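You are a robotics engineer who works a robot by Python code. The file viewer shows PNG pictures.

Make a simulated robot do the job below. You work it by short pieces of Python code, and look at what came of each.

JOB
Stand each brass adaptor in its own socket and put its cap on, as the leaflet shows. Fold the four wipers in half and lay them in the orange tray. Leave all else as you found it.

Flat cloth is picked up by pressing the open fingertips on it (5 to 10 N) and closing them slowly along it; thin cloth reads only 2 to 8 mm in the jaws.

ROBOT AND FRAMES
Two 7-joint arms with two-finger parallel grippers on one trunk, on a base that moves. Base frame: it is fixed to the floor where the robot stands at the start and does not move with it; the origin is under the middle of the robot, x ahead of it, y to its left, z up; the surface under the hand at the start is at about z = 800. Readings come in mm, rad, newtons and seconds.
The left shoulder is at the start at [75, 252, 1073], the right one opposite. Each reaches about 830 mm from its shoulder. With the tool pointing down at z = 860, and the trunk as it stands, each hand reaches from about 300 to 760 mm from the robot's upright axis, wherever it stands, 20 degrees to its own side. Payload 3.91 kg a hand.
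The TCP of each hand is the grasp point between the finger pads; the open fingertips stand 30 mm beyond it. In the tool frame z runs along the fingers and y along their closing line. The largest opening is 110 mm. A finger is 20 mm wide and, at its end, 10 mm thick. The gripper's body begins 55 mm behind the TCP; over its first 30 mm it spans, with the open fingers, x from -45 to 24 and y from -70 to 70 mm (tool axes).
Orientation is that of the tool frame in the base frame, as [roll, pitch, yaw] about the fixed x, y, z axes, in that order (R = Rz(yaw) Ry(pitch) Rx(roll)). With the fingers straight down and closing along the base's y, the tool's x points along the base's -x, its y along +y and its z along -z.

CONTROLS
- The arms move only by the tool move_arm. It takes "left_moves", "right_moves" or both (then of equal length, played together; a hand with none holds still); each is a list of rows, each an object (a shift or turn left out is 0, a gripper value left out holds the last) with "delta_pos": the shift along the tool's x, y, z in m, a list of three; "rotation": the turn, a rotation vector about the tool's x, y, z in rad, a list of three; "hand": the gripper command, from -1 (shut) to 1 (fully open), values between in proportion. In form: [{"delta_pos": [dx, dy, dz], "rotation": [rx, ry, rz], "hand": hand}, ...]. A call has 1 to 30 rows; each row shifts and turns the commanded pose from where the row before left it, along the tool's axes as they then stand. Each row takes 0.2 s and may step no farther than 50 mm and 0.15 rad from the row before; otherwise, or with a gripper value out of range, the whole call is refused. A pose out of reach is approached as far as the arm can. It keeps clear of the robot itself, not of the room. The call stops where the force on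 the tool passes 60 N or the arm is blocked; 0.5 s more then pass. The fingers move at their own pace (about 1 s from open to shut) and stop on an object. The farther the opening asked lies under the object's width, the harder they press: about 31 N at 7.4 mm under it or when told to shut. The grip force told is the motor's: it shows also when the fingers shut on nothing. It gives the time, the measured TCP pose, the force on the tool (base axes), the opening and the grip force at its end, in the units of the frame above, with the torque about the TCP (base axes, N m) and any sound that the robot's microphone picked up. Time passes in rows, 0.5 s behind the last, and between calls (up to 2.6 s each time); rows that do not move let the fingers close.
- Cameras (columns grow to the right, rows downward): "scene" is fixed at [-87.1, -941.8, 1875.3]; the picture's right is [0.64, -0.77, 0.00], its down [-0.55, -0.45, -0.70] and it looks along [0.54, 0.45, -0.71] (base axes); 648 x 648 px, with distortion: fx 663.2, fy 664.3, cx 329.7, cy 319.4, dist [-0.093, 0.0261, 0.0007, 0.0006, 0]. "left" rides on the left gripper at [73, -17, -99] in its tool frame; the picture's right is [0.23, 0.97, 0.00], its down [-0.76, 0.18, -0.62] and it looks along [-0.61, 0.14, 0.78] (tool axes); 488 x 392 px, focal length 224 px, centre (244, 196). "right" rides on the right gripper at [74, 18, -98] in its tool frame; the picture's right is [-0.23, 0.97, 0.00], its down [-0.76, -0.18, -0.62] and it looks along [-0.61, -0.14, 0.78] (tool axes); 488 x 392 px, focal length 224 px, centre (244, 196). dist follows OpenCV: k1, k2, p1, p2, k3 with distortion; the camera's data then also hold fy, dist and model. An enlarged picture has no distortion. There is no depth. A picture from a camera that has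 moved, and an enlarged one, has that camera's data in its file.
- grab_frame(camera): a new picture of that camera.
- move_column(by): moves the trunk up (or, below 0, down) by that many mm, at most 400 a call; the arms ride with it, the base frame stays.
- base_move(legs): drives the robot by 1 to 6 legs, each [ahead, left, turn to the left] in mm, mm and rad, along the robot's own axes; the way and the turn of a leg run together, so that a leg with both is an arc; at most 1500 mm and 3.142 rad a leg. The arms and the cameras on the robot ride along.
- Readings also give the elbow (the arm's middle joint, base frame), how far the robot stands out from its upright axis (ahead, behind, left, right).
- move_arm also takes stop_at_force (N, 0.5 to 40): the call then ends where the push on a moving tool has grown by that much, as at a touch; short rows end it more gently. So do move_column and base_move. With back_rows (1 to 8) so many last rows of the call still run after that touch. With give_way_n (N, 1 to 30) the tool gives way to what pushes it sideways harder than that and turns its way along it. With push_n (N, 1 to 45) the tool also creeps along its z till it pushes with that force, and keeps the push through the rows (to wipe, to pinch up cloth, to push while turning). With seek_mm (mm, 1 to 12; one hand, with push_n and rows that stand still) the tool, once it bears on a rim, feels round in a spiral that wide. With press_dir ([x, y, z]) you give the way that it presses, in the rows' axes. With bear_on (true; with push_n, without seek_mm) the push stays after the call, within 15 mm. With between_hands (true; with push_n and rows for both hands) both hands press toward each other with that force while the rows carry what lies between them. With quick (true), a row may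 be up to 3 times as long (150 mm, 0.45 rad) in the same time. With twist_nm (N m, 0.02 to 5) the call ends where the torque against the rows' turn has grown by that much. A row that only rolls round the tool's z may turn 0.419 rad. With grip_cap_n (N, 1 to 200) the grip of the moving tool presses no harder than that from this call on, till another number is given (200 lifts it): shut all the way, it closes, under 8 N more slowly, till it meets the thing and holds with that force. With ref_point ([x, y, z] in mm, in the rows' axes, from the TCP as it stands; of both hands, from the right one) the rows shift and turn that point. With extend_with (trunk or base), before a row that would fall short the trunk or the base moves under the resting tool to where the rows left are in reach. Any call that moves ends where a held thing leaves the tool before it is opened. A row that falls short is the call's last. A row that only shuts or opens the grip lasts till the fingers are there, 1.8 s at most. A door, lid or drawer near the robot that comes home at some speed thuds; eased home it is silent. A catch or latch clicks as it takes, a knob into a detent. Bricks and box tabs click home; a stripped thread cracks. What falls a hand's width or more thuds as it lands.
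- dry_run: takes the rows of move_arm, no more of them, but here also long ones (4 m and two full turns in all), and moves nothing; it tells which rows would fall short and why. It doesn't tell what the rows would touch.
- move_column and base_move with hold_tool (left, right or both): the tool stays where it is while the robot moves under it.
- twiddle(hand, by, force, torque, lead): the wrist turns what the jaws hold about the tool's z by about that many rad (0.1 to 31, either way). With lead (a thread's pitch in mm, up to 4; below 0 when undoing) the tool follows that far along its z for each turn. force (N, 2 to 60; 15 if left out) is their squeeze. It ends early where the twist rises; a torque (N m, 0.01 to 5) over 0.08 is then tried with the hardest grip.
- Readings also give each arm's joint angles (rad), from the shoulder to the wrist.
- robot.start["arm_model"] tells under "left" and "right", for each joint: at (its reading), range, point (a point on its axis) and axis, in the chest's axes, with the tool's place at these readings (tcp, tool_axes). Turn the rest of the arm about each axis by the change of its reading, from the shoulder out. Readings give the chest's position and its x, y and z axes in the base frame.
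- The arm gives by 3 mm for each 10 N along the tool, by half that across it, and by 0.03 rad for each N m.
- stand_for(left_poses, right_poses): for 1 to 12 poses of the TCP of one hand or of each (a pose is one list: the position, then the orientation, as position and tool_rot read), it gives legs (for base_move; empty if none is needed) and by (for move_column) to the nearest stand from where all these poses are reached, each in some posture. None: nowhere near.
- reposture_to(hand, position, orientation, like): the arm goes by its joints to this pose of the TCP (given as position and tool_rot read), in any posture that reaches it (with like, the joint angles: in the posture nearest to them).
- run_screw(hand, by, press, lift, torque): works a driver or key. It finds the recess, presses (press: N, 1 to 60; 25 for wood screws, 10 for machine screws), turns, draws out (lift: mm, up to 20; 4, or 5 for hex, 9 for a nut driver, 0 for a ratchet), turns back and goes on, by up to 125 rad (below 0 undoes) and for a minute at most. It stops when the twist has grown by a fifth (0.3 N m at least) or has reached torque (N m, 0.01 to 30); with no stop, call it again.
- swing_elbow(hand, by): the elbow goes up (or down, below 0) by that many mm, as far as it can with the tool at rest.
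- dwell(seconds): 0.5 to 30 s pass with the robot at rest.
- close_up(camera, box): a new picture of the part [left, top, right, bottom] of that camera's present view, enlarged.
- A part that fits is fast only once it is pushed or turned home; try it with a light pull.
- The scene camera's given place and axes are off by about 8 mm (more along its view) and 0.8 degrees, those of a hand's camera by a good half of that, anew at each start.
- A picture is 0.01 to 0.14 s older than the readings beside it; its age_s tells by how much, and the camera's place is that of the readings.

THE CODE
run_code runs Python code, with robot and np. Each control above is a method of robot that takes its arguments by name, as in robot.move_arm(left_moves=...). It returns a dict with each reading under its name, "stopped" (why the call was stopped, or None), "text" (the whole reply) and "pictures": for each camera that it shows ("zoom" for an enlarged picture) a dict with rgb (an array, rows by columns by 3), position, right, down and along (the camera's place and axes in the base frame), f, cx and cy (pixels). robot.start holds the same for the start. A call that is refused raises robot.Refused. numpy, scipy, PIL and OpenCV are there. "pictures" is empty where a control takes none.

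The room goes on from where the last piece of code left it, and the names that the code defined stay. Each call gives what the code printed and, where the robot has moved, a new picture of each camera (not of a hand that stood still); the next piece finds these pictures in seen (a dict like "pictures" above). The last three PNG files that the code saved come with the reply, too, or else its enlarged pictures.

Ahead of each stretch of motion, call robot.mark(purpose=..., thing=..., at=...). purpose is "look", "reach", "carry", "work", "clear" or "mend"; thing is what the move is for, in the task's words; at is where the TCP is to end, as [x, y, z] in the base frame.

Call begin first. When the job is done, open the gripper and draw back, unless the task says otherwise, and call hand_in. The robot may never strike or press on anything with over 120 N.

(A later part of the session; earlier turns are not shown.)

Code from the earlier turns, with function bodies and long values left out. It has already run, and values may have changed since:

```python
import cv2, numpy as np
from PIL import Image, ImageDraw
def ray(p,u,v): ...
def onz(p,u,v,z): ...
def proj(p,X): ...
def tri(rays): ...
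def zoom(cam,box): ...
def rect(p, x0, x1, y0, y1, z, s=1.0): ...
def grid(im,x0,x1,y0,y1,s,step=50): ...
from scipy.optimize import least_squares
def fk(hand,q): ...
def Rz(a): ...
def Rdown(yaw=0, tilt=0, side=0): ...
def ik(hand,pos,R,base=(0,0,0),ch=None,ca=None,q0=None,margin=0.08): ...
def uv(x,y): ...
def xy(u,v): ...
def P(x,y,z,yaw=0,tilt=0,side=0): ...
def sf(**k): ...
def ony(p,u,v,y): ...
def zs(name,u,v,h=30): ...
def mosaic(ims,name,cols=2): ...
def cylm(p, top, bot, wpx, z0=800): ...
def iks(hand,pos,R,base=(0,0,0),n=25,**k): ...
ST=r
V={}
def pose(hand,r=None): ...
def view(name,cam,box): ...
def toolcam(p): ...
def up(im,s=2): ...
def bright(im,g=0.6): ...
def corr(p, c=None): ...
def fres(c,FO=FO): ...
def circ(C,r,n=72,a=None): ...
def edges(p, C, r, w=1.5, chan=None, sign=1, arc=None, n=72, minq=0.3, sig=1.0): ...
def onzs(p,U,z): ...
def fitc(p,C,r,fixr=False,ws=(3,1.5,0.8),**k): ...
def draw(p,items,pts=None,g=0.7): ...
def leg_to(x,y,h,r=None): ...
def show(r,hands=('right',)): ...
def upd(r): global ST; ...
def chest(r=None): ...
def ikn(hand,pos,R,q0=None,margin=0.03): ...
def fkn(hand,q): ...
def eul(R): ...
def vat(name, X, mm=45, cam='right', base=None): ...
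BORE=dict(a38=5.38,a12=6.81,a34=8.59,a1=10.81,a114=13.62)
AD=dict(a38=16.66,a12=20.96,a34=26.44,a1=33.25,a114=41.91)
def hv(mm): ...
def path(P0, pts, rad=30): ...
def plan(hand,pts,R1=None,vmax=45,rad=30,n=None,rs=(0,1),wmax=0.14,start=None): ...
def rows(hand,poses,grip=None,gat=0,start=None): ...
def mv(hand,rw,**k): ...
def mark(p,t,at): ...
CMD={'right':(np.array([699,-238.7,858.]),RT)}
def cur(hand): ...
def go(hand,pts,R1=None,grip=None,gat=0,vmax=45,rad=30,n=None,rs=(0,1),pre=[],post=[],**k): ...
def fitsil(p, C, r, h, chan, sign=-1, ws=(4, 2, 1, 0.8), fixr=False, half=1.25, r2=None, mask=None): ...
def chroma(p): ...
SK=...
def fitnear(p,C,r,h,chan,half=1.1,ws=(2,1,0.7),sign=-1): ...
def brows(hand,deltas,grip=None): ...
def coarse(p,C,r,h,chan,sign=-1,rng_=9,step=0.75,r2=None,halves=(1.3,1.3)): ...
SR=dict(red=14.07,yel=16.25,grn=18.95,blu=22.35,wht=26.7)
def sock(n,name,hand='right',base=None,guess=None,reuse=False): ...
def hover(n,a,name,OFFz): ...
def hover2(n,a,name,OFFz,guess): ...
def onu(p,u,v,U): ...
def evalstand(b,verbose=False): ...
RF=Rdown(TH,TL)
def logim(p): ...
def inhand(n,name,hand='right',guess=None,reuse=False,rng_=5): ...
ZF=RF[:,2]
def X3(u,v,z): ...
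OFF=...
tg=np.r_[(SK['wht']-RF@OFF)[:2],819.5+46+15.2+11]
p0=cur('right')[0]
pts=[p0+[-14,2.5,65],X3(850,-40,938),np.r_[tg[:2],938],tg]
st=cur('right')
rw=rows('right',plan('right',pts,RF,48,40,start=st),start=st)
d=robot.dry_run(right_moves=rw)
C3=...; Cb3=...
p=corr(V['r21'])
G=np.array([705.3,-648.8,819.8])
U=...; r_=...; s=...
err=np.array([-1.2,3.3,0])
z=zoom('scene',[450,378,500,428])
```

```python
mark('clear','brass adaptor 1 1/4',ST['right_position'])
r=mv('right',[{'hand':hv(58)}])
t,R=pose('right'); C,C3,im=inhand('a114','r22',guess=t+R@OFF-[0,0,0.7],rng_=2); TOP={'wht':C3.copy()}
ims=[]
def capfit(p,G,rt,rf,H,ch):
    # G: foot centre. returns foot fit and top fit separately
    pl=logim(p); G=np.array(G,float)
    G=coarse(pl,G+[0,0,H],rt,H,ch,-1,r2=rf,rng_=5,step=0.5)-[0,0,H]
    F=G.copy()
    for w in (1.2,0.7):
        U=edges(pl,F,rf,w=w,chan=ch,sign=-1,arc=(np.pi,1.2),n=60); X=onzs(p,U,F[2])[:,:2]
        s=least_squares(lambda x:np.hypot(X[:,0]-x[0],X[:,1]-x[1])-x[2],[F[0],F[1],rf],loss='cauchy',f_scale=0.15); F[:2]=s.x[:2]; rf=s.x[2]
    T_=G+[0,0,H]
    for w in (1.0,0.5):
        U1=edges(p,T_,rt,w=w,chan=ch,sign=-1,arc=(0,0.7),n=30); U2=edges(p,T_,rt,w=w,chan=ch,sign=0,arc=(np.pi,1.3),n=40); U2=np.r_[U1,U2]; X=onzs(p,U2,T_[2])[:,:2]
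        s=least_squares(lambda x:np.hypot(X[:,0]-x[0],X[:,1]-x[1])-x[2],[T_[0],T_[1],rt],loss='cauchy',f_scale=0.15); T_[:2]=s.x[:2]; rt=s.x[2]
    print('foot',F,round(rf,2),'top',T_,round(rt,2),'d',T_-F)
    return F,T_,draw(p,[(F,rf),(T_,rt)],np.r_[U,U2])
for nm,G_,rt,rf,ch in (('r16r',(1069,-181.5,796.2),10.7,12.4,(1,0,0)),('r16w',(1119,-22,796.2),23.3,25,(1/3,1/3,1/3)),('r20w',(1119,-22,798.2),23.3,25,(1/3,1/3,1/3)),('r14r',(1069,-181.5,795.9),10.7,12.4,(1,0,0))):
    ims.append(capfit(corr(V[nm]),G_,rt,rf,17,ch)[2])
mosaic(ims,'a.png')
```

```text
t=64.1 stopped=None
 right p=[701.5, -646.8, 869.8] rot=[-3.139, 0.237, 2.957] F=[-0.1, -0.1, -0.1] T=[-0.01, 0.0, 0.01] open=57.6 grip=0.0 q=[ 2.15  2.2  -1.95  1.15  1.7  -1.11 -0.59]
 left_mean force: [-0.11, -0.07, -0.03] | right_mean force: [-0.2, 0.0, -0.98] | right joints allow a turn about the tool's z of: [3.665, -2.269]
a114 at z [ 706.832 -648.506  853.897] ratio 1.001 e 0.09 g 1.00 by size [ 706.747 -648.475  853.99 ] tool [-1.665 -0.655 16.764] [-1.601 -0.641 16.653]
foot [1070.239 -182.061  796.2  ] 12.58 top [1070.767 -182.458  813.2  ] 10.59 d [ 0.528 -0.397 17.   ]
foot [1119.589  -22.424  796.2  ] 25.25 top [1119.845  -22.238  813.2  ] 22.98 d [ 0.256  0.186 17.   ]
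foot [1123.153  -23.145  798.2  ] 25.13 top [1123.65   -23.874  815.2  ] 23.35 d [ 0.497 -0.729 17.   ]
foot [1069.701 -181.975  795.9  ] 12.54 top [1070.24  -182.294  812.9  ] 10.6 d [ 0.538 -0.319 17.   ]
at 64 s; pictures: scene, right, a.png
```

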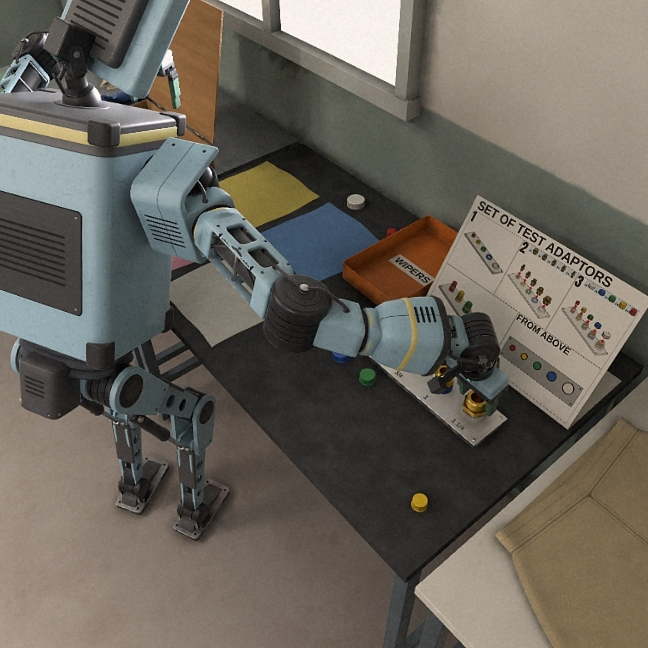

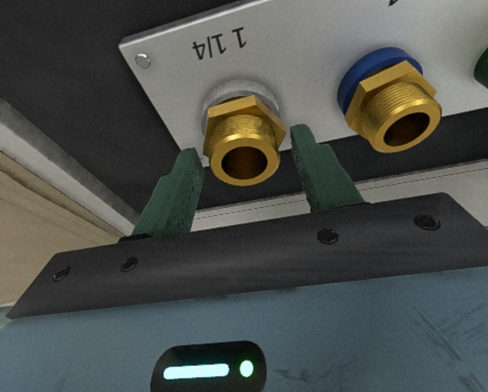

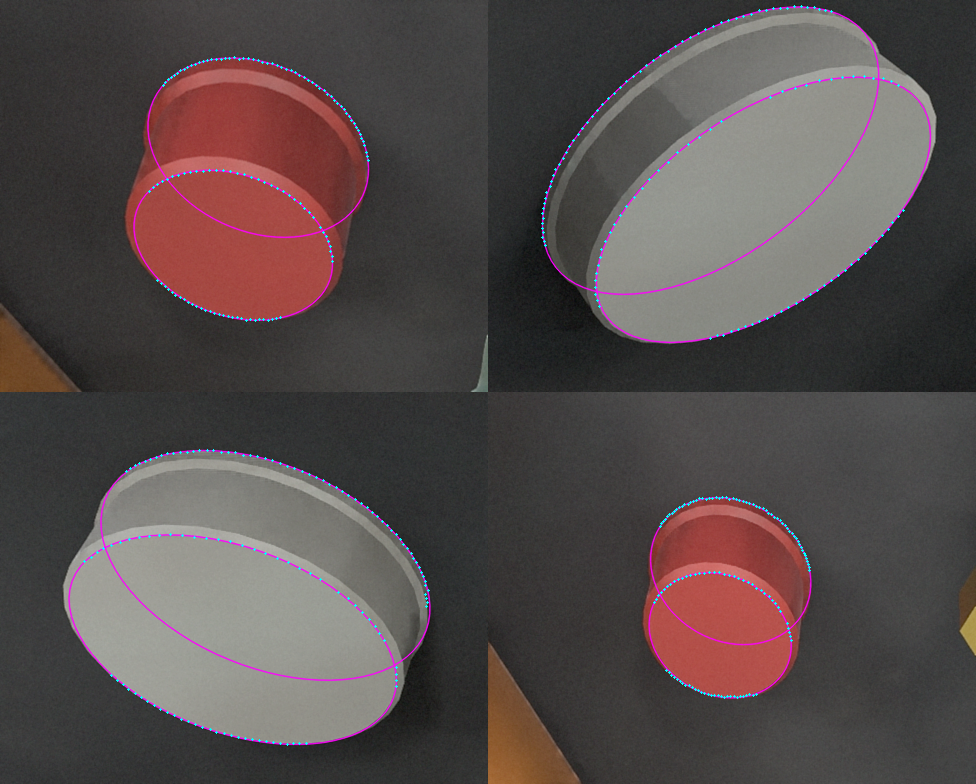

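```python
CAPH=17.5
RTOP={k:AD[a]/2+2.2 for k,a in dict(red='a38',yel='a12',grn='a34',blu='a1',wht='a114').items()}
ADP=dict(red='a38',yel='a12',grn='a34',blu='a1',wht='a114')
CCH=dict(red=(1,0,0),yel=(.5,.5,0),grn=(0,1,0),blu=(0,0,1),wht=(1/3,1/3,1/3))
def captop(n,name,guess,hand='right',rng_=5,held=False,reuse=False,base=None):
    # guess: centre of top face
    t,R=pose(hand); G=np.array(guess,float); rt=RTOP[n]; ch=CCH[n]
    p=corr(V[name] if reuse else vat(name,G-[0,0,6],rt+14,cam=hand,base=base)); pl=logim(p)
    if not held: G=coarse(pl,G,rt,CAPH,ch,-1,r2=rt+2,rng_=rng_,step=0.5,halves=(0.9,1.0))
    T_=G.copy(); r_=rt
    for w in ((0.9,0.5) if not held else (0.9,0.5)):
        U1=edges(p,T_,r_,w=w,chan=ch,sign=-1 if not held else 0,arc=(0,0.8),n=36); U2=edges(p,T_,r_,w=w,chan=ch,sign=0,arc=(np.pi,1.1),n=44); U=np.r_[U1,U2]; X=onzs(p,U,T_[2])[:,:2]
        s=least_squares(lambda x:np.hypot(X[:,0]-x[0],X[:,1]-x[1])-x[2],[T_[0],T_[1],r_],loss='cauchy',f_scale=0.12); T_[:2]=s.x[:2]; r_=s.x[2]
    o=np.array(p['position']); T3=o+(T_-o)*rt/r_; g=np.mean(np.abs(s.fun)<0.25)
    print(n,'cap at z',T_,'ratio %.3f g %.2f'%(r_/rt,g),'by size',T3,'tool',R.T@(T_-t),R.T@(T3-t))
    return T_,T3,draw(p,[(T_,r_),(T3-[0,0,CAPH],rt+2)],U)
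WC=np.array([1121,-22.8,797+CAPH]); tg=WC-[0,0,6]-24.3*ZF; hov=tg-ZF*26; print(tg)
p0=cur('right')[0]
pts=[p0+[-5,1,48],X3(850,-40,918),hov-ZF*40,hov]
mark('reach','white cap',hov)
r=go('right',pts,RF,grip=70,gat=4,vmax=48,rad=40)
T_,T3,im=captop('wht','r23',WC); Image.fromarray(im).save('a.png')
```

```text
[1115.322  -21.737  832.104]
t=68.5 stopped=None
 right p=[1108.7, -20.0, 859.1] rot=[3.138, 0.242, 2.96] F=[0.3, 0.1, -0.2] T=[-0.02, 0.04, 0.02] open=69.5 grip=0.0 q=[ 1.85  0.72 -1.79  1.24  1.36 -1.14  1.09]
 right joints allow a turn about the tool's z of: [1.92, -4.014]
wht cap at z [1121.625  -22.926  814.5  ] ratio 0.998 g 0.94 by size [1121.858  -23.005  814.197] tool [-2.167 -0.711 46.471] [-2.331 -0.748 46.824]
at 68 s; pictures: scene, right, a.png
```

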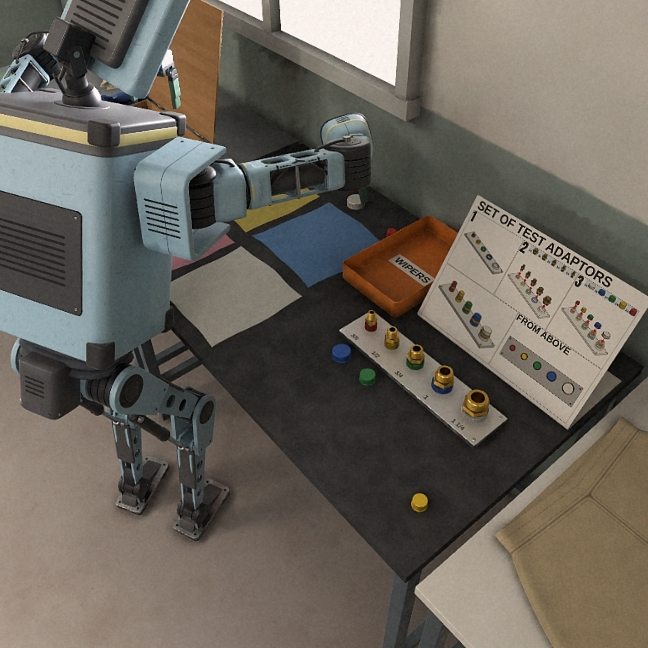

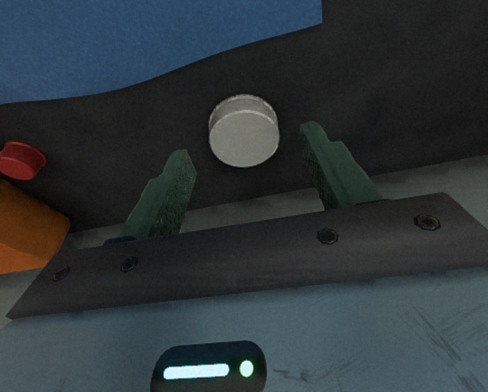

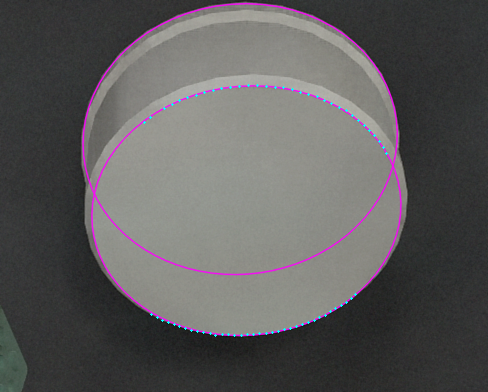

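```python
WC=(T_+T3)/2; tg=WC-[0,0,6]-24.3*ZF+RF@np.array([0,0.5,0]); CMD['right']=None
mark('reach','white cap',tg)
r=go('right',[tg],None,vmax=12)
T_,T3,im=captop('wht','r24',WC,rng_=2)
t,R=pose('right'); o=R.T@(T3-[0,0,6]-t); print(o)
if abs(o[0])<3 and abs(o[1]+0.6)<2.5 and abs(o[2]-24.3)<2:
    r=mv('right',[{'hand':hv(38)}])
    t,R=pose('right'); G=T_+R@np.array([0,-0.5-o[1],0])
    T_,T3,im=captop('wht','r25',G,held=True); OFF=R.T@((T_+T3)/2-t); RG=R; print(OFF)
Image.fromarray(im).save('a.png')
```

```text
t=69.7 stopped=None
 right p=[1115.6, -21.3, 831.4] rot=[3.138, 0.244, 2.96] F=[-0.1, 0.0, 0.1] T=[-0.02, 0.02, 0.0] open=69.5 grip=0.0 q=[ 1.79  0.69 -1.78  1.16  1.35 -1.09  1.06]
 right joints allow a turn about the tool's z of: [1.92, -4.014]
wht cap at z [1121.833  -22.772  814.348] ratio 0.998 g 0.99 by size [1122.032  -22.841  814.133] tool [-2.088 -0.387 18.091] [-2.237 -0.42  18.35 ]
[-0.787 -0.441 24.172]
t=70.4 stopped=None
 right p=[1115.6, -21.5, 831.3] rot=[3.138, 0.244, 2.96] F=[0.1, -0.1, 0.2] T=[0.0, 0.04, 0.01] open=47.7 grip=30.4 q=[ 1.79  0.69 -1.78  1.16  1.35 -1.09  1.06]
 left_mean force: [0.03, -0.02, 0.05] | right_mean force: [0.09, -0.04, 0.05] | right joints allow a turn about the tool's z of: [1.92, -4.014]
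wht cap at z [1122.095  -22.947  814.348] ratio 0.999 g 0.95 by size [1122.221  -22.99   814.212] tool [-2.357 -0.315 18.055] [-2.452 -0.335 18.219]
[-2.405 -0.325 18.137]
at 70 s; pictures: scene, right, a.png
```

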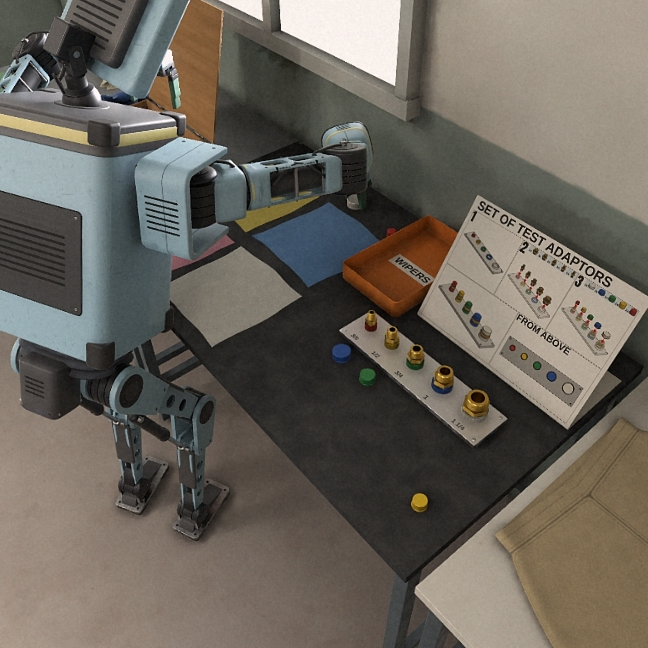

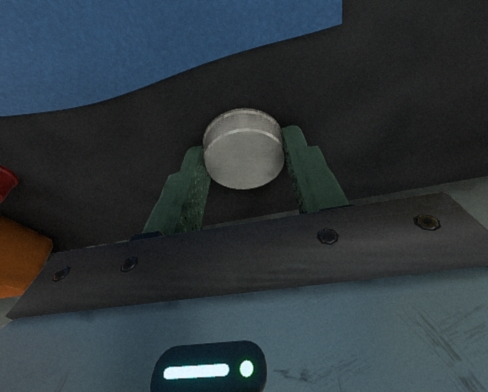

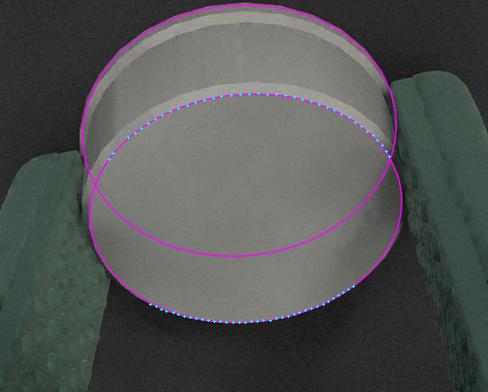

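```python
def tcp_for_cap(top,h,R): return np.array(top)+[0,0,h+CAPH]-R@OFF
tg=tcp_for_cap(TOP['wht'],42,RF); print(tg)
p0=cur('right')[0]
pts=[p0+[-18,3,85],X3(850,-40,935),tg]
mark('carry','white cap',tg)
r=go('right',pts,RF,vmax=48,rad=50)
def borenear(a,name,G,half=1.1,rng_=4):
    G=np.array(G,float); p=corr(vat(name,G,AD[a]/2+14)); pl=logim(p)
    G=coarse(pl,G,BORE[a],0,(1/3,1/3,1/3),1,rng_=rng_,step=0.5,halves=(0.001,half))
    S,e,g=fitnear(p,G,BORE[a],0,(1/3,1/3,1/3),half=half,ws=(0.9,0.6),sign=1); print(a,'bore',S,'e %.2f g %.2f'%(e,g))
    return S,draw(p,[(S,BORE[a]),(S-[0,0,1.5],AD[a]/2)])
t,R=pose('right')
T_,T3,im=captop('wht','r26h',t+R@OFF,held=True)
Cb,Cb3,im2=inhand('a1','r26b',guess=(721,-562,854),rng_=5)
Gw=Cb3+np.array([706.75-720.92,-648.48+561.94,0]); print(Gw)
S,im3=borenear('a114','r26',Gw); print(S-T_)
mosaic([im,im2,im3],'a.png',3)
```

```text
[ 700.273 -646.933  930.536]
t=74.9 stopped=None
 right p=[697.8, -646.6, 931.1] rot=[3.14, 0.237, 2.953] F=[0.1, -0.4, -0.1] T=[0.04, 0.04, 0.01] open=47.7 grip=31.3 q=[ 2.05  2.23 -1.75  1.22  1.69 -1.24 -0.55]
 right joints allow a turn about the tool's z of: [3.491, -2.443]
wht cap at z [ 704.134 -647.944  914.034] ratio 0.996 g 0.87 by size [ 704.505 -648.077  913.625] tool [-2.285 -0.161 18.109] [-2.568 -0.223 18.598]
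a1 at z [ 719.982 -561.902  854.   ] ratio 0.998 e 0.07 g 1.00 by size [ 720.199 -561.788  853.671] tool [12.357 87.233 76.471] [12.248 87.386 76.836]
[ 706.029 -648.328  853.671]
a114 bore [ 705.475 -647.926  853.671] e 0.05 g 1.00
[  1.341   0.017 -60.363]
at 75 s; pictures: scene, right, a.png
```

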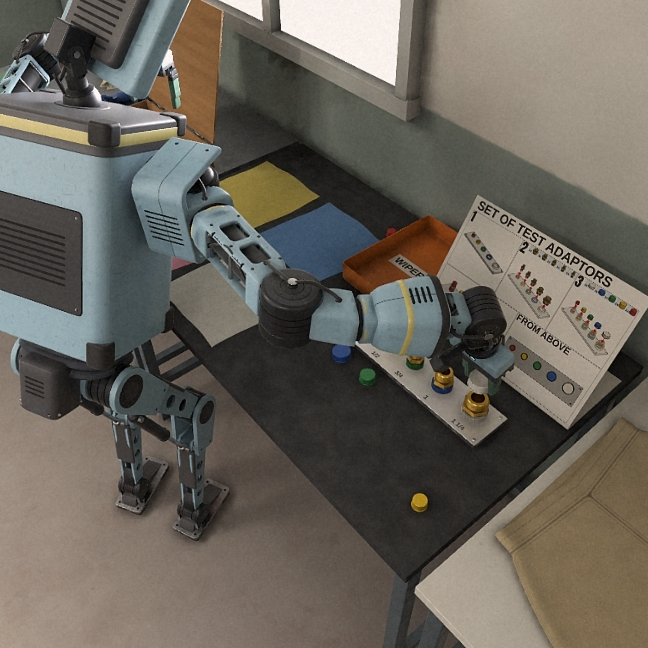

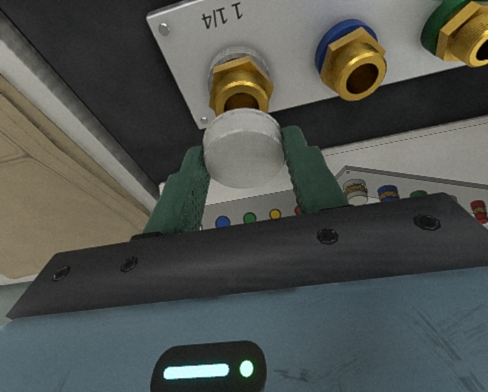

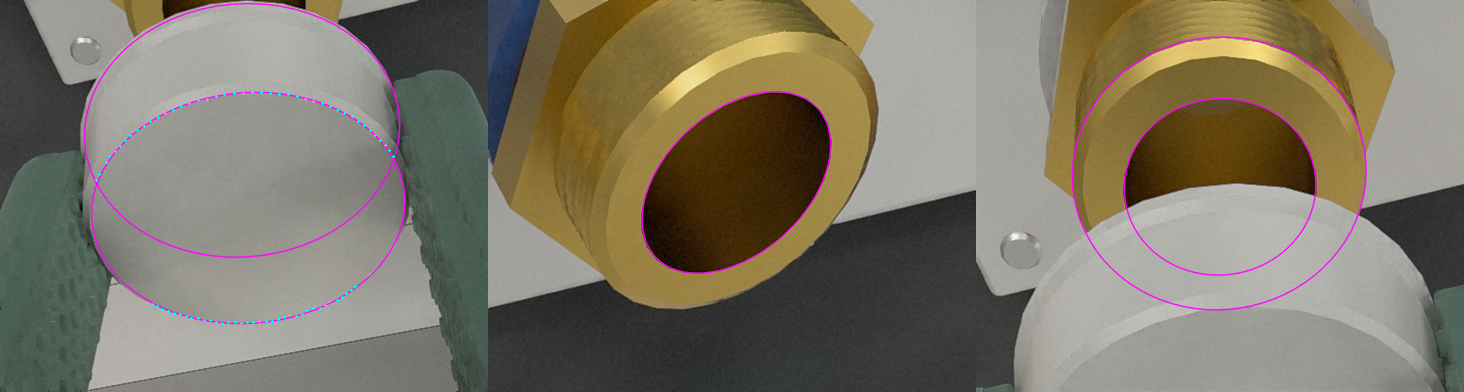

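```python
S=np.array([705.7,-648.1,853.7]); t,R=pose('right'); tg=tcp_for_cap(S,3,R); print(tg); CMD['right']=None
mark('carry','white cap',tcp_for_cap(S,-15,R))
r=go('right',[tg],None,vmax=16)
t,R=pose('right'); e_=tcp_for_cap(S,3,R)-t; print('resid',e_); z0=t[2]+e_[2]-3
r=mv('right',brows('right',[(e_[0],e_[1],-2)]+[(0,0,-2.5)]*9),stop_at_force=8); CMD['right']=None
print('depth',z0-r['right_position'][2])
z=zoom('scene',[450,372,500,422]); Image.fromarray(z['rgb']).save('b.png')
```

```text
[ 699.276 -646.573  891.266]
t=76.1 stopped=None
 right p=[699.8, -646.0, 891.0] rot=[3.142, 0.237, 2.953] F=[0.3, -0.2, 0.1] T=[0.01, 0.05, 0.01] open=47.7 grip=30.6 q=[ 2.12  2.22 -1.87  1.19  1.68 -1.17 -0.56]
 right joints allow a turn about the tool's z of: [4.014, -2.443]
resid [-0.517 -0.537  0.265]
t=78.6 stopped=stopped in row 10 (right hand): the force on the tool changed by as much as was asked; the commanded pose now lies on the row's line, as far along as the tool got
 right p=[699.4, -647.1, 873.3] rot=[3.142, 0.239, 2.953] F=[0.4, -0.8, 3.0] T=[0.05, 0.03, 0.01] open=47.7 grip=31.2 q=[ 2.19  2.21 -1.94  1.15  1.65 -1.15 -0.58]
 right joints allow a turn about the tool's z of: [3.665, -2.269] | stopped in row 10 (right hand): the force on the tool changed by as much as was asked; the commanded pose now lies on the row's line, as far along as the tool got
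depth 14.965496518218742
at 79 s; pictures: scene, right, b.png
```

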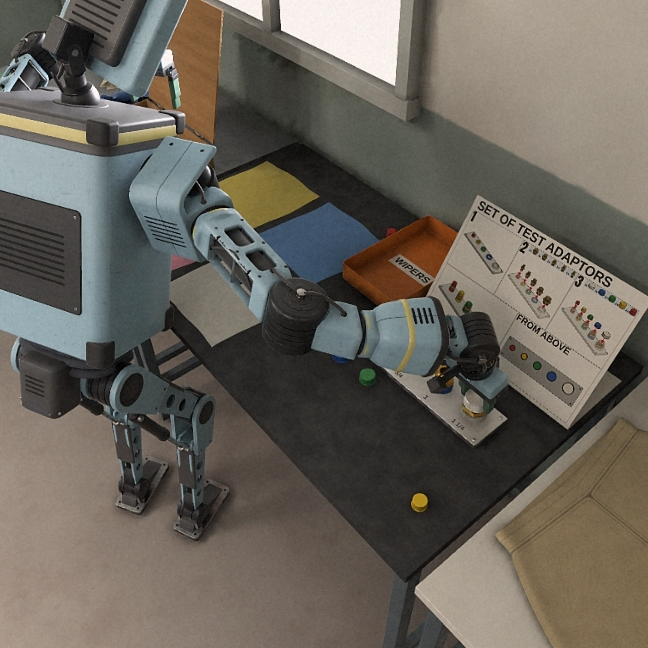

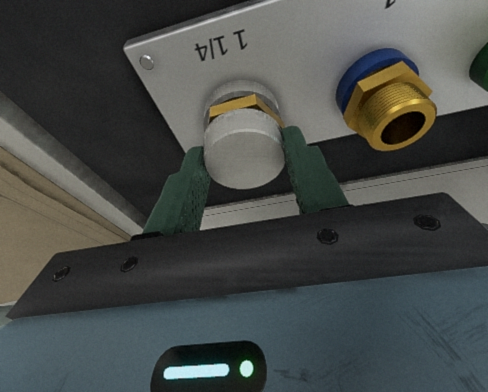

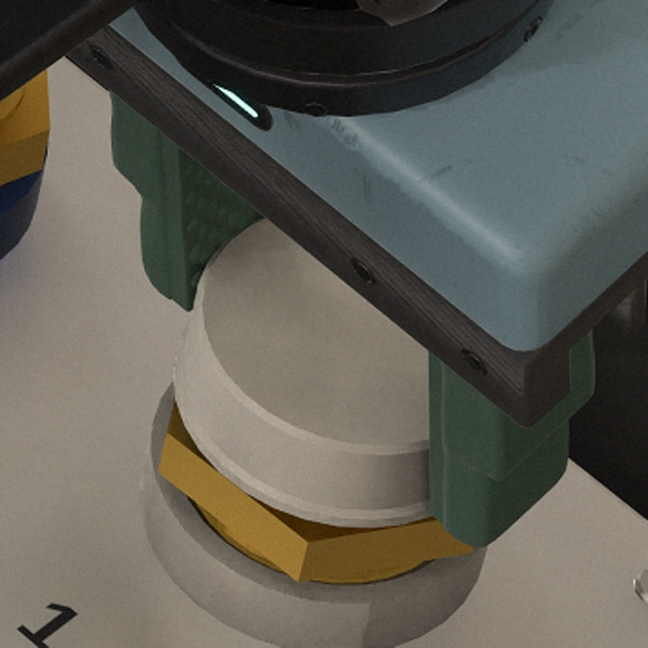

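```python
def pdir(hand='right'): return [float(a) for a in pose(hand)[1].T@np.array([0,0,-1.])]
mark('work','white cap',[699.4,-647,872])
r=mv('right',[{}]*6,push_n=20,press_dir=pdir())
t,R=pose('right'); T_,T3,im=captop('wht','r27h',t+R@OFF,held=True)
zb=zoom('scene',[450,372,500,422])
F=r['right_ft_force'][2]
r=mv('right',brows('right',[(0,0,F*0.42/2)]*2+[(0,0,2.5)]+[(0,0,0)]*2))
t,R=pose('right'); T_,T3,im=captop('wht','r27h',t+R@OFF,held=True)
zc=zoom('scene',[450,372,500,422]); mosaic([zb['rgb'],zc['rgb']],'b.png')
```

```text
t=80.0 stopped=None
 right p=[699.3, -646.9, 872.9] rot=[-3.14, 0.244, 2.953] F=[-1.5, -2.7, 21.0] T=[0.03, 0.07, -0.01] open=47.7 grip=31.1 q=[ 2.2   2.21 -1.95  1.15  1.65 -1.14 -0.58]
 left_mean force: [0.23, -0.44, 0.37] | right_mean force: [-1.21, -2.33, 16.4] | right joints allow a turn about the tool's z of: [3.665, -2.269]
wht cap at z [ 706.003 -648.699  855.881] ratio 0.996 g 0.97 by size [ 706.343 -648.823  855.512] tool [-2.605 -0.482 18.187] [-2.862 -0.539 18.632]
t=81.1 stopped=None
 right p=[699.2, -647.1, 876.3] rot=[-3.142, 0.237, 2.953] F=[0.0, 0.0, -0.1] T=[-0.01, 0.02, 0.01] open=47.7 grip=31.3 q=[ 2.18  2.21 -1.93  1.16  1.65 -1.15 -0.58]
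 left_mean force: [0.07, -0.45, 0.06] | right_mean force: [0.03, -0.02, -0.03] | right joints allow a turn about the tool's z of: [3.665, -2.269]
wht cap at z [ 705.781 -648.815  859.234] ratio 0.988 g 0.95 by size [ 706.841 -649.199  858.069] tool [-2.589 -0.458 18.182] [-3.397 -0.637 19.576]
at 81 s; pictures: scene, b.png
```

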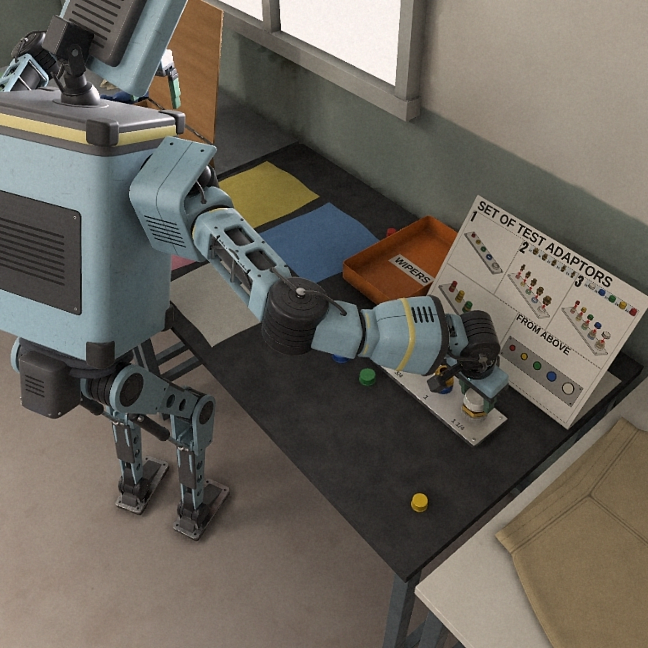

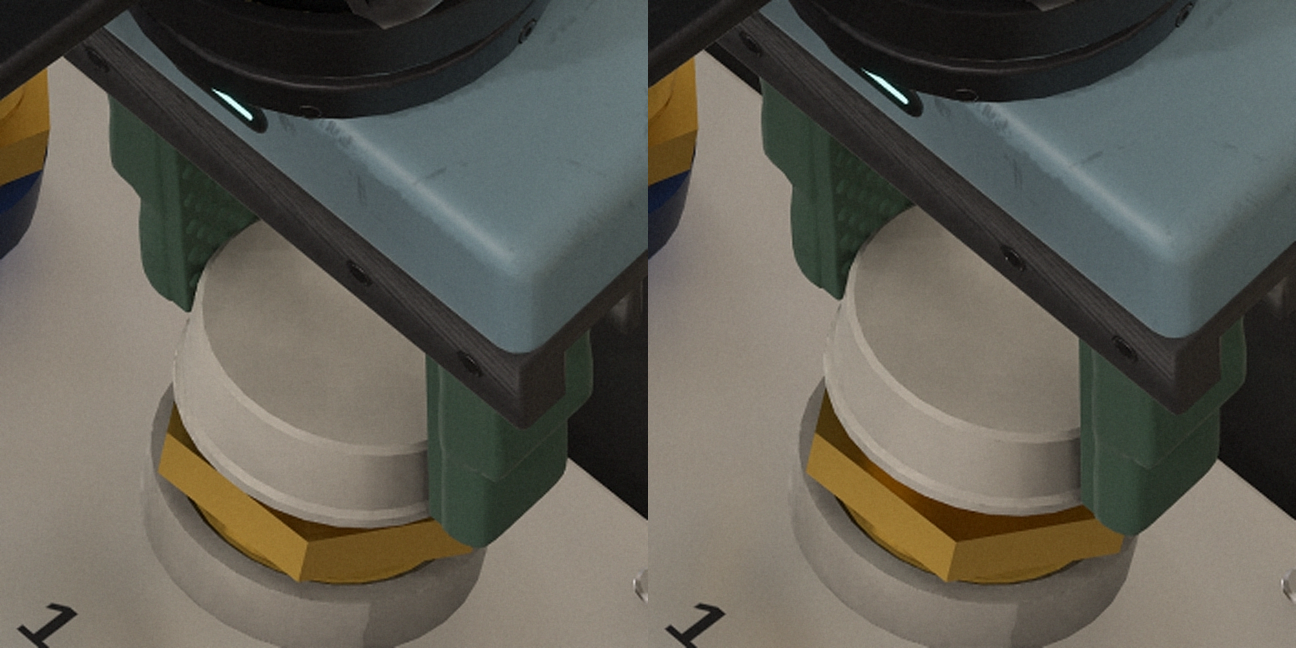

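```python
mark('work','white cap',[699.3,-647,872])
r=mv('right',brows('right',[(0,0,-3)])+[{}]*7,push_n=38,press_dir=pdir())
t,R=pose('right'); T_,T3,im=captop('wht','r27h',t+R@OFF,held=True)
F=r['right_ft_force'][2]
r=mv('right',brows('right',[(0,0,F*0.40/3)]*3+[(0,0,1.5)]+[(0,0,0)]*2))
t,R=pose('right'); T_,T3,im=captop('wht','r27h',t+R@OFF,held=True)
zc=zoom('scene',[450,372,500,422]); mosaic([zb['rgb'],zc['rgb']],'b.png')
```

```text
t=83.1 stopped=None
 right p=[700.2, -646.6, 859.8] rot=[-3.138, 0.25, 2.955] F=[-1.8, 0.0, 26.3] T=[-0.04, -0.06, 0.04] open=48.1 grip=31.1 q=[ 2.23  2.2  -1.99  1.13  1.66 -1.11 -0.6 ]
 left_mean force: [0.07, -0.36, 0.0] | right_mean force: [-2.08, -1.48, 25.53] | right joints allow a turn about the tool's z of: [3.665, -2.269]
wht cap at z [ 706.832 -648.592  842.823] ratio 1.013 g 0.52 by size [ 705.664 -648.168  844.077] tool [-2.472 -0.662 18.156] [-1.594 -0.467 16.636]
t=84.4 stopped=None
 right p=[699.1, -647.2, 859.8] rot=[3.14, 0.246, 2.955] F=[0.8, 0.3, 0.2] T=[-0.06, -0.04, 0.02] open=47.9 grip=31.1 q=[ 2.22  2.21 -1.99  1.14  1.66 -1.12 -0.6 ]
 left_mean force: [-0.06, -0.19, 0.02] | right_mean force: [1.25, -0.05, 0.66] | right joints allow a turn about the tool's z of: [3.665, -2.269]
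wht cap at z [ 705.624 -648.955  842.794] ratio 1.012 g 0.52 by size [ 704.581 -648.582  843.922] tool [-2.392 -0.543 18.134] [-1.605 -0.368 16.773]
at 84 s; pictures: scene, right, b.png
```

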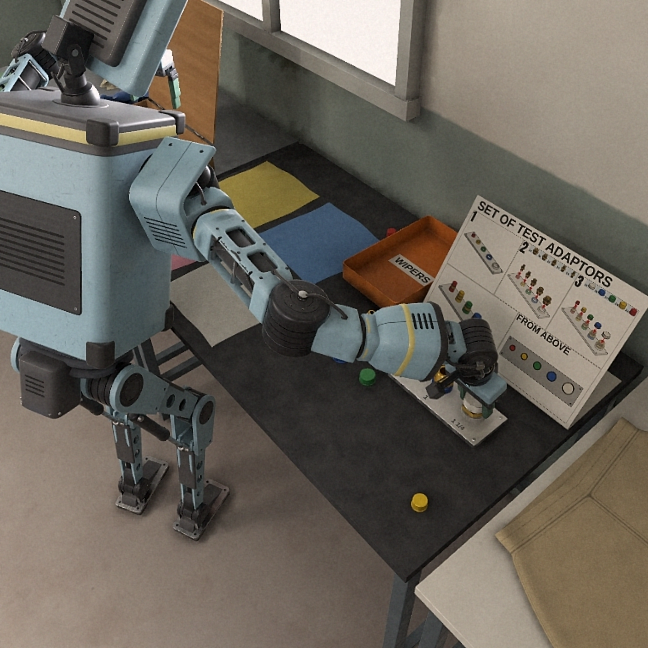

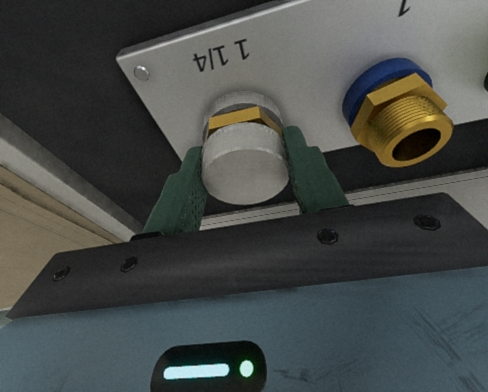

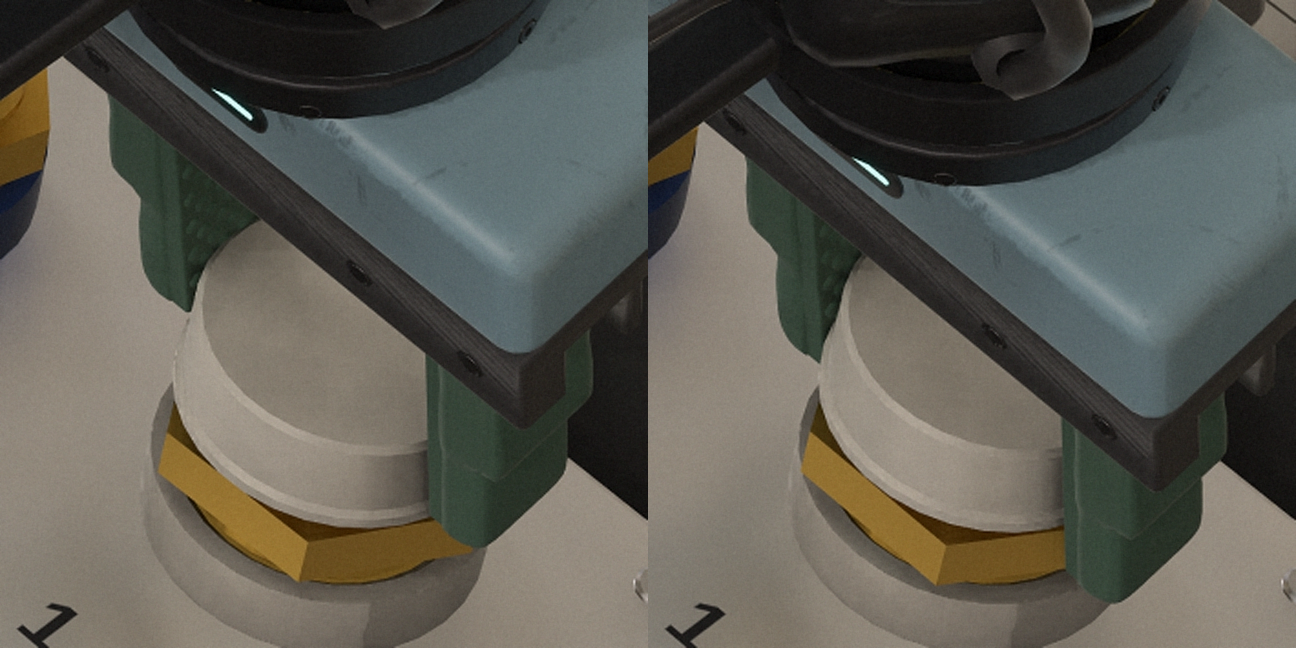

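```python
mark('clear','white cap',ST['right_position'])
r=mv('right',[{'hand':hv(68)}]); CMD['right']=None
q=toolcam(corr(V['f54R']))
for px in [(162,74),(198,68),(245,59),(275,85),(322,183),(390,183),(488,365)]:
    o,d=ray(q,*px); print(px,o+d*(10-o[0])/d[0])
p=view('r28f','right',[280,110,400,215]); q=toolcam(corr(p))
im=bright(p['rgb']).copy()
for y in (44,49,54,59,64):
    pts=proj(q,[[10,y,30],[10,y,-40]]); cv2.line(im,tuple(pts[0].astype(int)),tuple(pts[1].astype(int)),(255,0,0),1)
for z_ in (10,0,-10,-20,-30):
    pts=proj(q,[[10,34,z_],[10,64,z_]]); cv2.line(im,tuple(pts[0].astype(int)),tuple(pts[1].astype(int)),(255,255,0),1)
Image.fromarray(up(im,1.5)).save('a.png')
p=corr(V['r14r']); print(V['r14r']['T'][0])
```

```text
t=85.0 stopped=None
 right p=[699.2, -646.9, 859.9] rot=[-3.136, 0.241, 2.956] F=[0.1, 0.0, 0.0] T=[-0.01, 0.03, 0.01] open=67.8 grip=0.1 q=[ 2.21  2.21 -1.99  1.14  1.66 -1.11 -0.59]
 left_mean force: [-0.01, -0.16, 0.01] | right_mean force: [0.4, 0.07, 0.06] | right joints allow a turn about the tool's z of: [3.665, -2.269]
(162, 74) [10.    26.962 29.397]
(198, 68) [10.    30.313 29.004]
(245, 59) [10.    34.679 28.76 ]
(275, 85) [10.    36.012 21.753]
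(322, 183) [10.    35.598  2.162]
(390, 183) [10.    40.26   0.035]
(488, 365) [ 10.     39.454 -25.227]
[1062.2 -128.1  919.6]
at 85 s; pictures: scene, right, a.png
```

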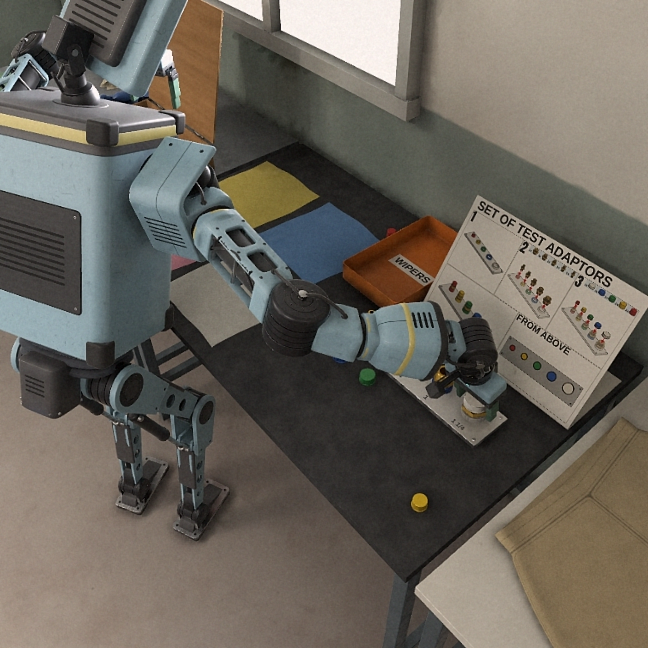

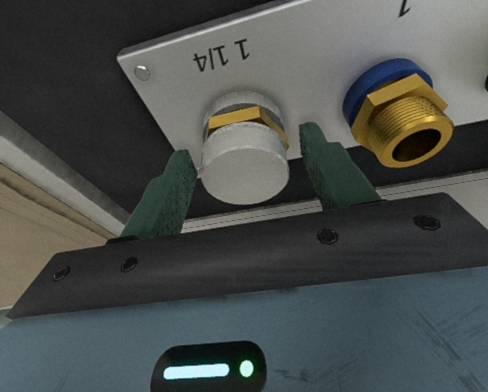

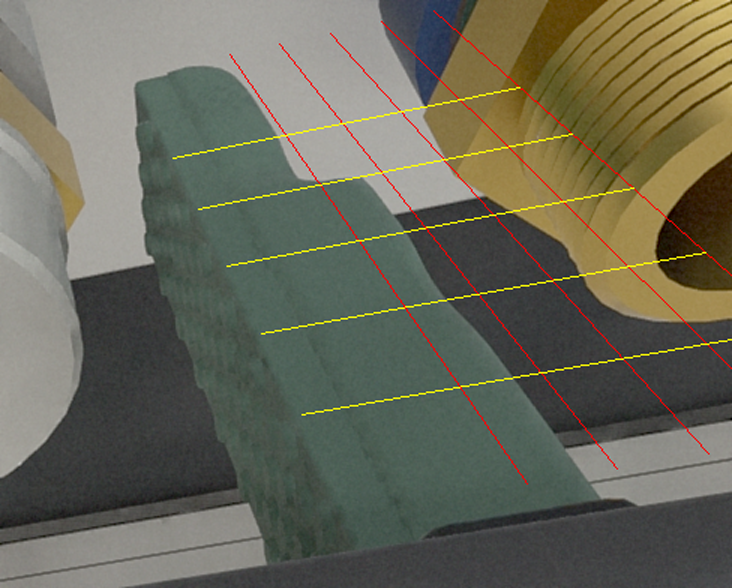

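```python
RC=np.array([1070.2,-182.1,796.2+CAPH]); tg=RC-[0,0,6]-24.3*ZF; hov=tg-ZF*26; print(tg)
p0=cur('right')[0]
pts=[p0+[-5,1,60],X3(850,-40,920),hov-ZF*62,hov]
mark('reach','red cap',hov)
r=go('right',pts,RF,grip=38,gat=6,vmax=48,rad=40)
T_,T3,im=captop('red','r29',RC); Image.fromarray(im).save('a.png')
```

```text
[1064.522 -181.037  831.304]
t=89.4 stopped=None
 right p=[1059.2, -180.1, 859.3] rot=[3.136, 0.243, 2.957] F=[0.0, 0.0, 0.3] T=[-0.02, 0.02, 0.0] open=37.8 grip=0.1 q=[ 1.93  1.14 -1.93  1.51  1.37 -1.02  0.95]
 right joints allow a turn about the tool's z of: [2.094, -3.84]
red cap at z [1069.627 -182.204  813.7  ] ratio 0.999 g 0.97 by size [1069.745 -182.244  813.54 ] tool [ 0.649 -0.416 46.818] [ 0.567 -0.435 47.003]
at 89 s; pictures: scene, right, a.png
```

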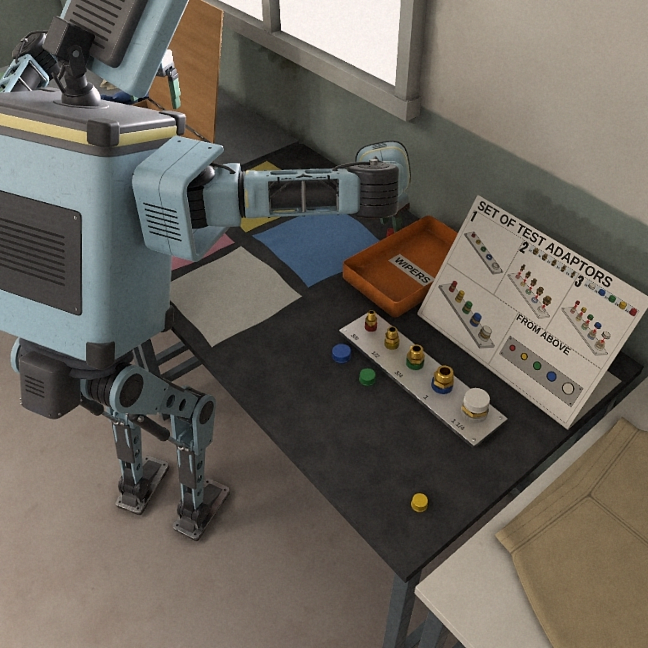

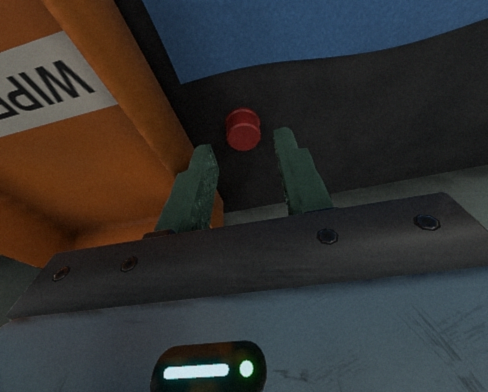

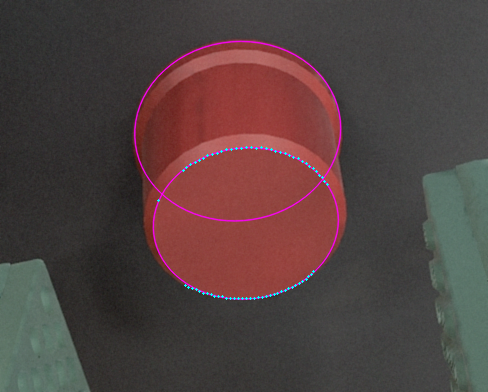

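```python
V['r29f']=dict(seen['right'],cam='right',T=pose('right'))
def grasp_cap(n,Tc,R0,dz,zt,nm):
    global OFF
    tg=Tc-[0,0,dz]-zt*R0[:,2]+R0@np.array([0,0.5,0]); CMD['right']=None
    mark('reach',NAME[n]+' cap',tg)
    r=go('right',[tg],None,vmax=12)
    T_,T3,im=captop(n,nm+'a',Tc,rng_=2)
    t,R=pose('right'); o=R.T@(T3-[0,0,dz]-t); print(o)
    if abs(o[0])<3 and abs(o[1]+0.6)<2.5 and abs(o[2]-zt)<2.2:
        r=mv('right',[{'hand':hv(RTOP[n]*2-8)}])
        t,R=pose('right'); G=T_+R@np.array([0,-0.5-o[1],0])
        T_,T3,im=captop(n,nm+'b',G,held=True); OFF=R.T@((T_+T3)/2-t); print(OFF)
        Image.fromarray(im).save('a.png')
        return abs(r['right_opening']-2*RTOP[n]-1)<2.5 and np.linalg.norm(T_-T3)<2
    Image.fromarray(im).save('a.png'); return False
NAME=dict(red='red',yel='yellow',grn='green',blu='blue',wht='white')
ok=grasp_cap('red',(T_+T3)/2,RF,6,24.3,'r30'); print(ok)
if ok:
    TOP['red']=np.array([759,-346.5,853.7]); tg=tcp_for_cap(TOP['red'],30,RF); print(tg)
    p0=cur('right')[0]
    pts=[p0-ZF*88,X3(880,-60,922),tg]
    st=cur('right'); d=robot.dry_run(right_moves=rows('right',plan('right',pts,RF,46,40,start=st),start=st)); print(d['text'])
    if 'every row' in d['text']:
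        mark('carry','red cap',tg)
        r=go('right',pts,RF,vmax=46,rad=40)
```

```text
t=90.5 stopped=None
 right p=[1064.6, -180.8, 830.8] rot=[3.136, 0.243, 2.957] F=[0.2, -0.2, 0.2] T=[0.01, 0.04, 0.02] open=37.8 grip=0.2 q=[ 1.87  1.1  -1.93  1.44  1.37 -0.96  0.94]
 right joints allow a turn about the tool's z of: [2.094, -3.84]
red cap at z [1070.169 -182.153  813.62 ] ratio 0.996 g 1.00 by size [1070.494 -182.267  813.261] tool [-1.421 -0.409 18.05 ] [-1.665 -0.464 18.48 ]
[-0.221 -0.496 24.304]
t=91.3 stopped=None
 right p=[1064.2, -181.1, 831.0] rot=[3.136, 0.243, 2.957] F=[0.0, -0.1, 0.1] T=[0.0, 0.02, 0.0] open=22.0 grip=28.2 q=[ 1.87  1.1  -1.93  1.44  1.37 -0.96  0.94]
 left_mean force: [0.09, -0.25, 0.35] | right_mean force: [0.05, -0.02, 0.09] | right joints allow a turn about the tool's z of: [2.094, -3.84]
red cap at z [1070.744 -182.853  813.62 ] ratio 1.000 g 1.00 by size [1070.714 -182.843  813.652] tool [-2.374 -0.626 18.492] [-2.352 -0.621 18.453]
[-2.363 -0.623 18.472]
True
[ 752.543 -344.657  918.581]
every row is in reach
t=94.1 stopped=None
 right p=[752.2, -344.6, 919.7] rot=[-3.14, 0.239, 2.958] F=[0.1, 0.0, 0.0] T=[-0.01, 0.04, 0.0] open=22.0 grip=28.3 q=[ 1.99  2.31 -1.86  2.33  1.24 -1.19  0.57]
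 right joints allow a turn about the tool's z of: [2.618, -3.665]
at 94 s; pictures: scene, right, a.png
```

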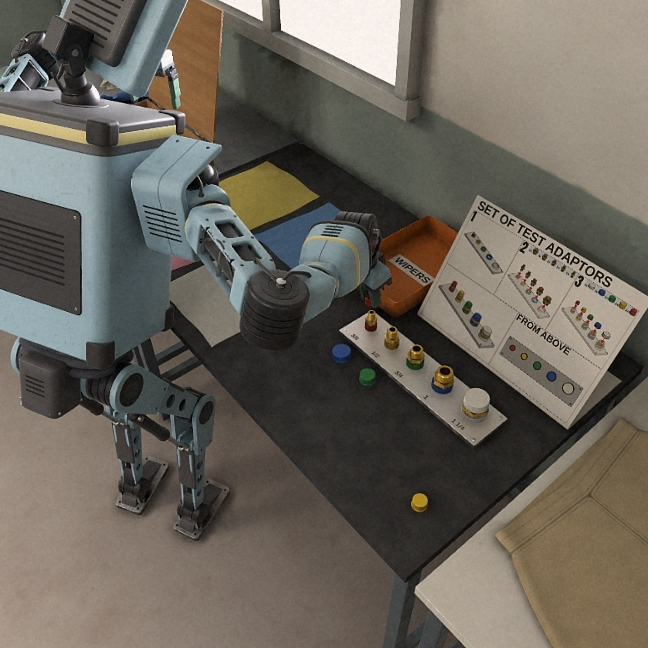

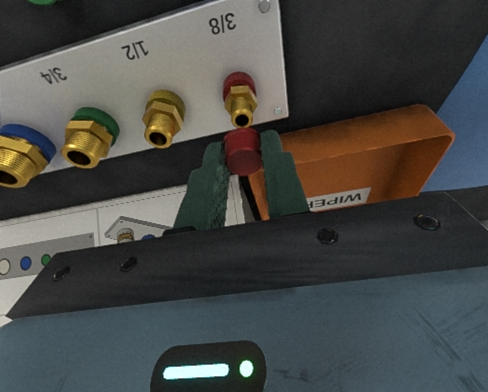

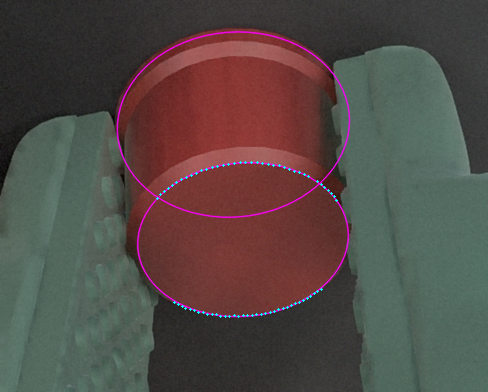

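```python
def put_cap(n,S,nm,lift=3):
    t,R=pose('right'); tg=tcp_for_cap(S,lift,R); CMD['right']=None
    mark('carry',NAME[n]+' cap',tcp_for_cap(S,-15,R))
    r=go('right',[tg],None,vmax=16)
    t,R=pose('right'); e_=tcp_for_cap(S,lift,R)-t; print('resid',e_); z0=t[2]+e_[2]-lift
    r=mv('right',brows('right',[(e_[0],e_[1],-2+e_[2])]+[(0,0,-2.5)]*9),stop_at_force=7); CMD['right']=None
    d=z0-r['right_position'][2]; print('depth',d); return d
t,R=pose('right')
T_,T3,im=captop('red','r31h',t+R@OFF,held=True); OFF=R.T@(T_-t)
Cr,Cr3,im2=inhand('a38','r31r',guess=TOP['red'],rng_=6)
Cy,Cy3,im3=inhand('a12','r31y',guess=(747,-413,853.7),rng_=6)
Cg,Cg3,im4=inhand('a34','r31g',guess=(735,-484,853.7),rng_=6)
mosaic([im,im2,im3,im4],'a.png')
```

```text
red cap at z [ 758.279 -346.457  902.313] ratio 0.993 g 0.95 by size [ 758.914 -346.687  901.613] tool [-2.02  -0.686 18.389] [-2.502 -0.795 19.227]
a38 at z [ 761.417 -347.213  853.7  ] ratio 0.997 e 0.03 g 1.00 by size [ 761.696 -347.313  853.253] tool [ 6.356 -0.781 66.384] [ 6.177 -0.827 66.887]
a12 at z [ 748.671 -413.063  853.7  ] ratio 0.996 e 0.05 g 1.00 by size [ 748.999 -413.476  853.09 ] tool [  6.852 -67.851  66.37 ] [  6.61  -68.197  67.057]
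a34 at z [ 736.965 -484.134  853.7  ] ratio 0.995 e 0.07 g 1.00 by size [ 737.276 -484.93   853.018] tool [   5.428 -139.864   66.831] [   5.151 -140.588   67.602]
at 94 s; pictures: a.png
```

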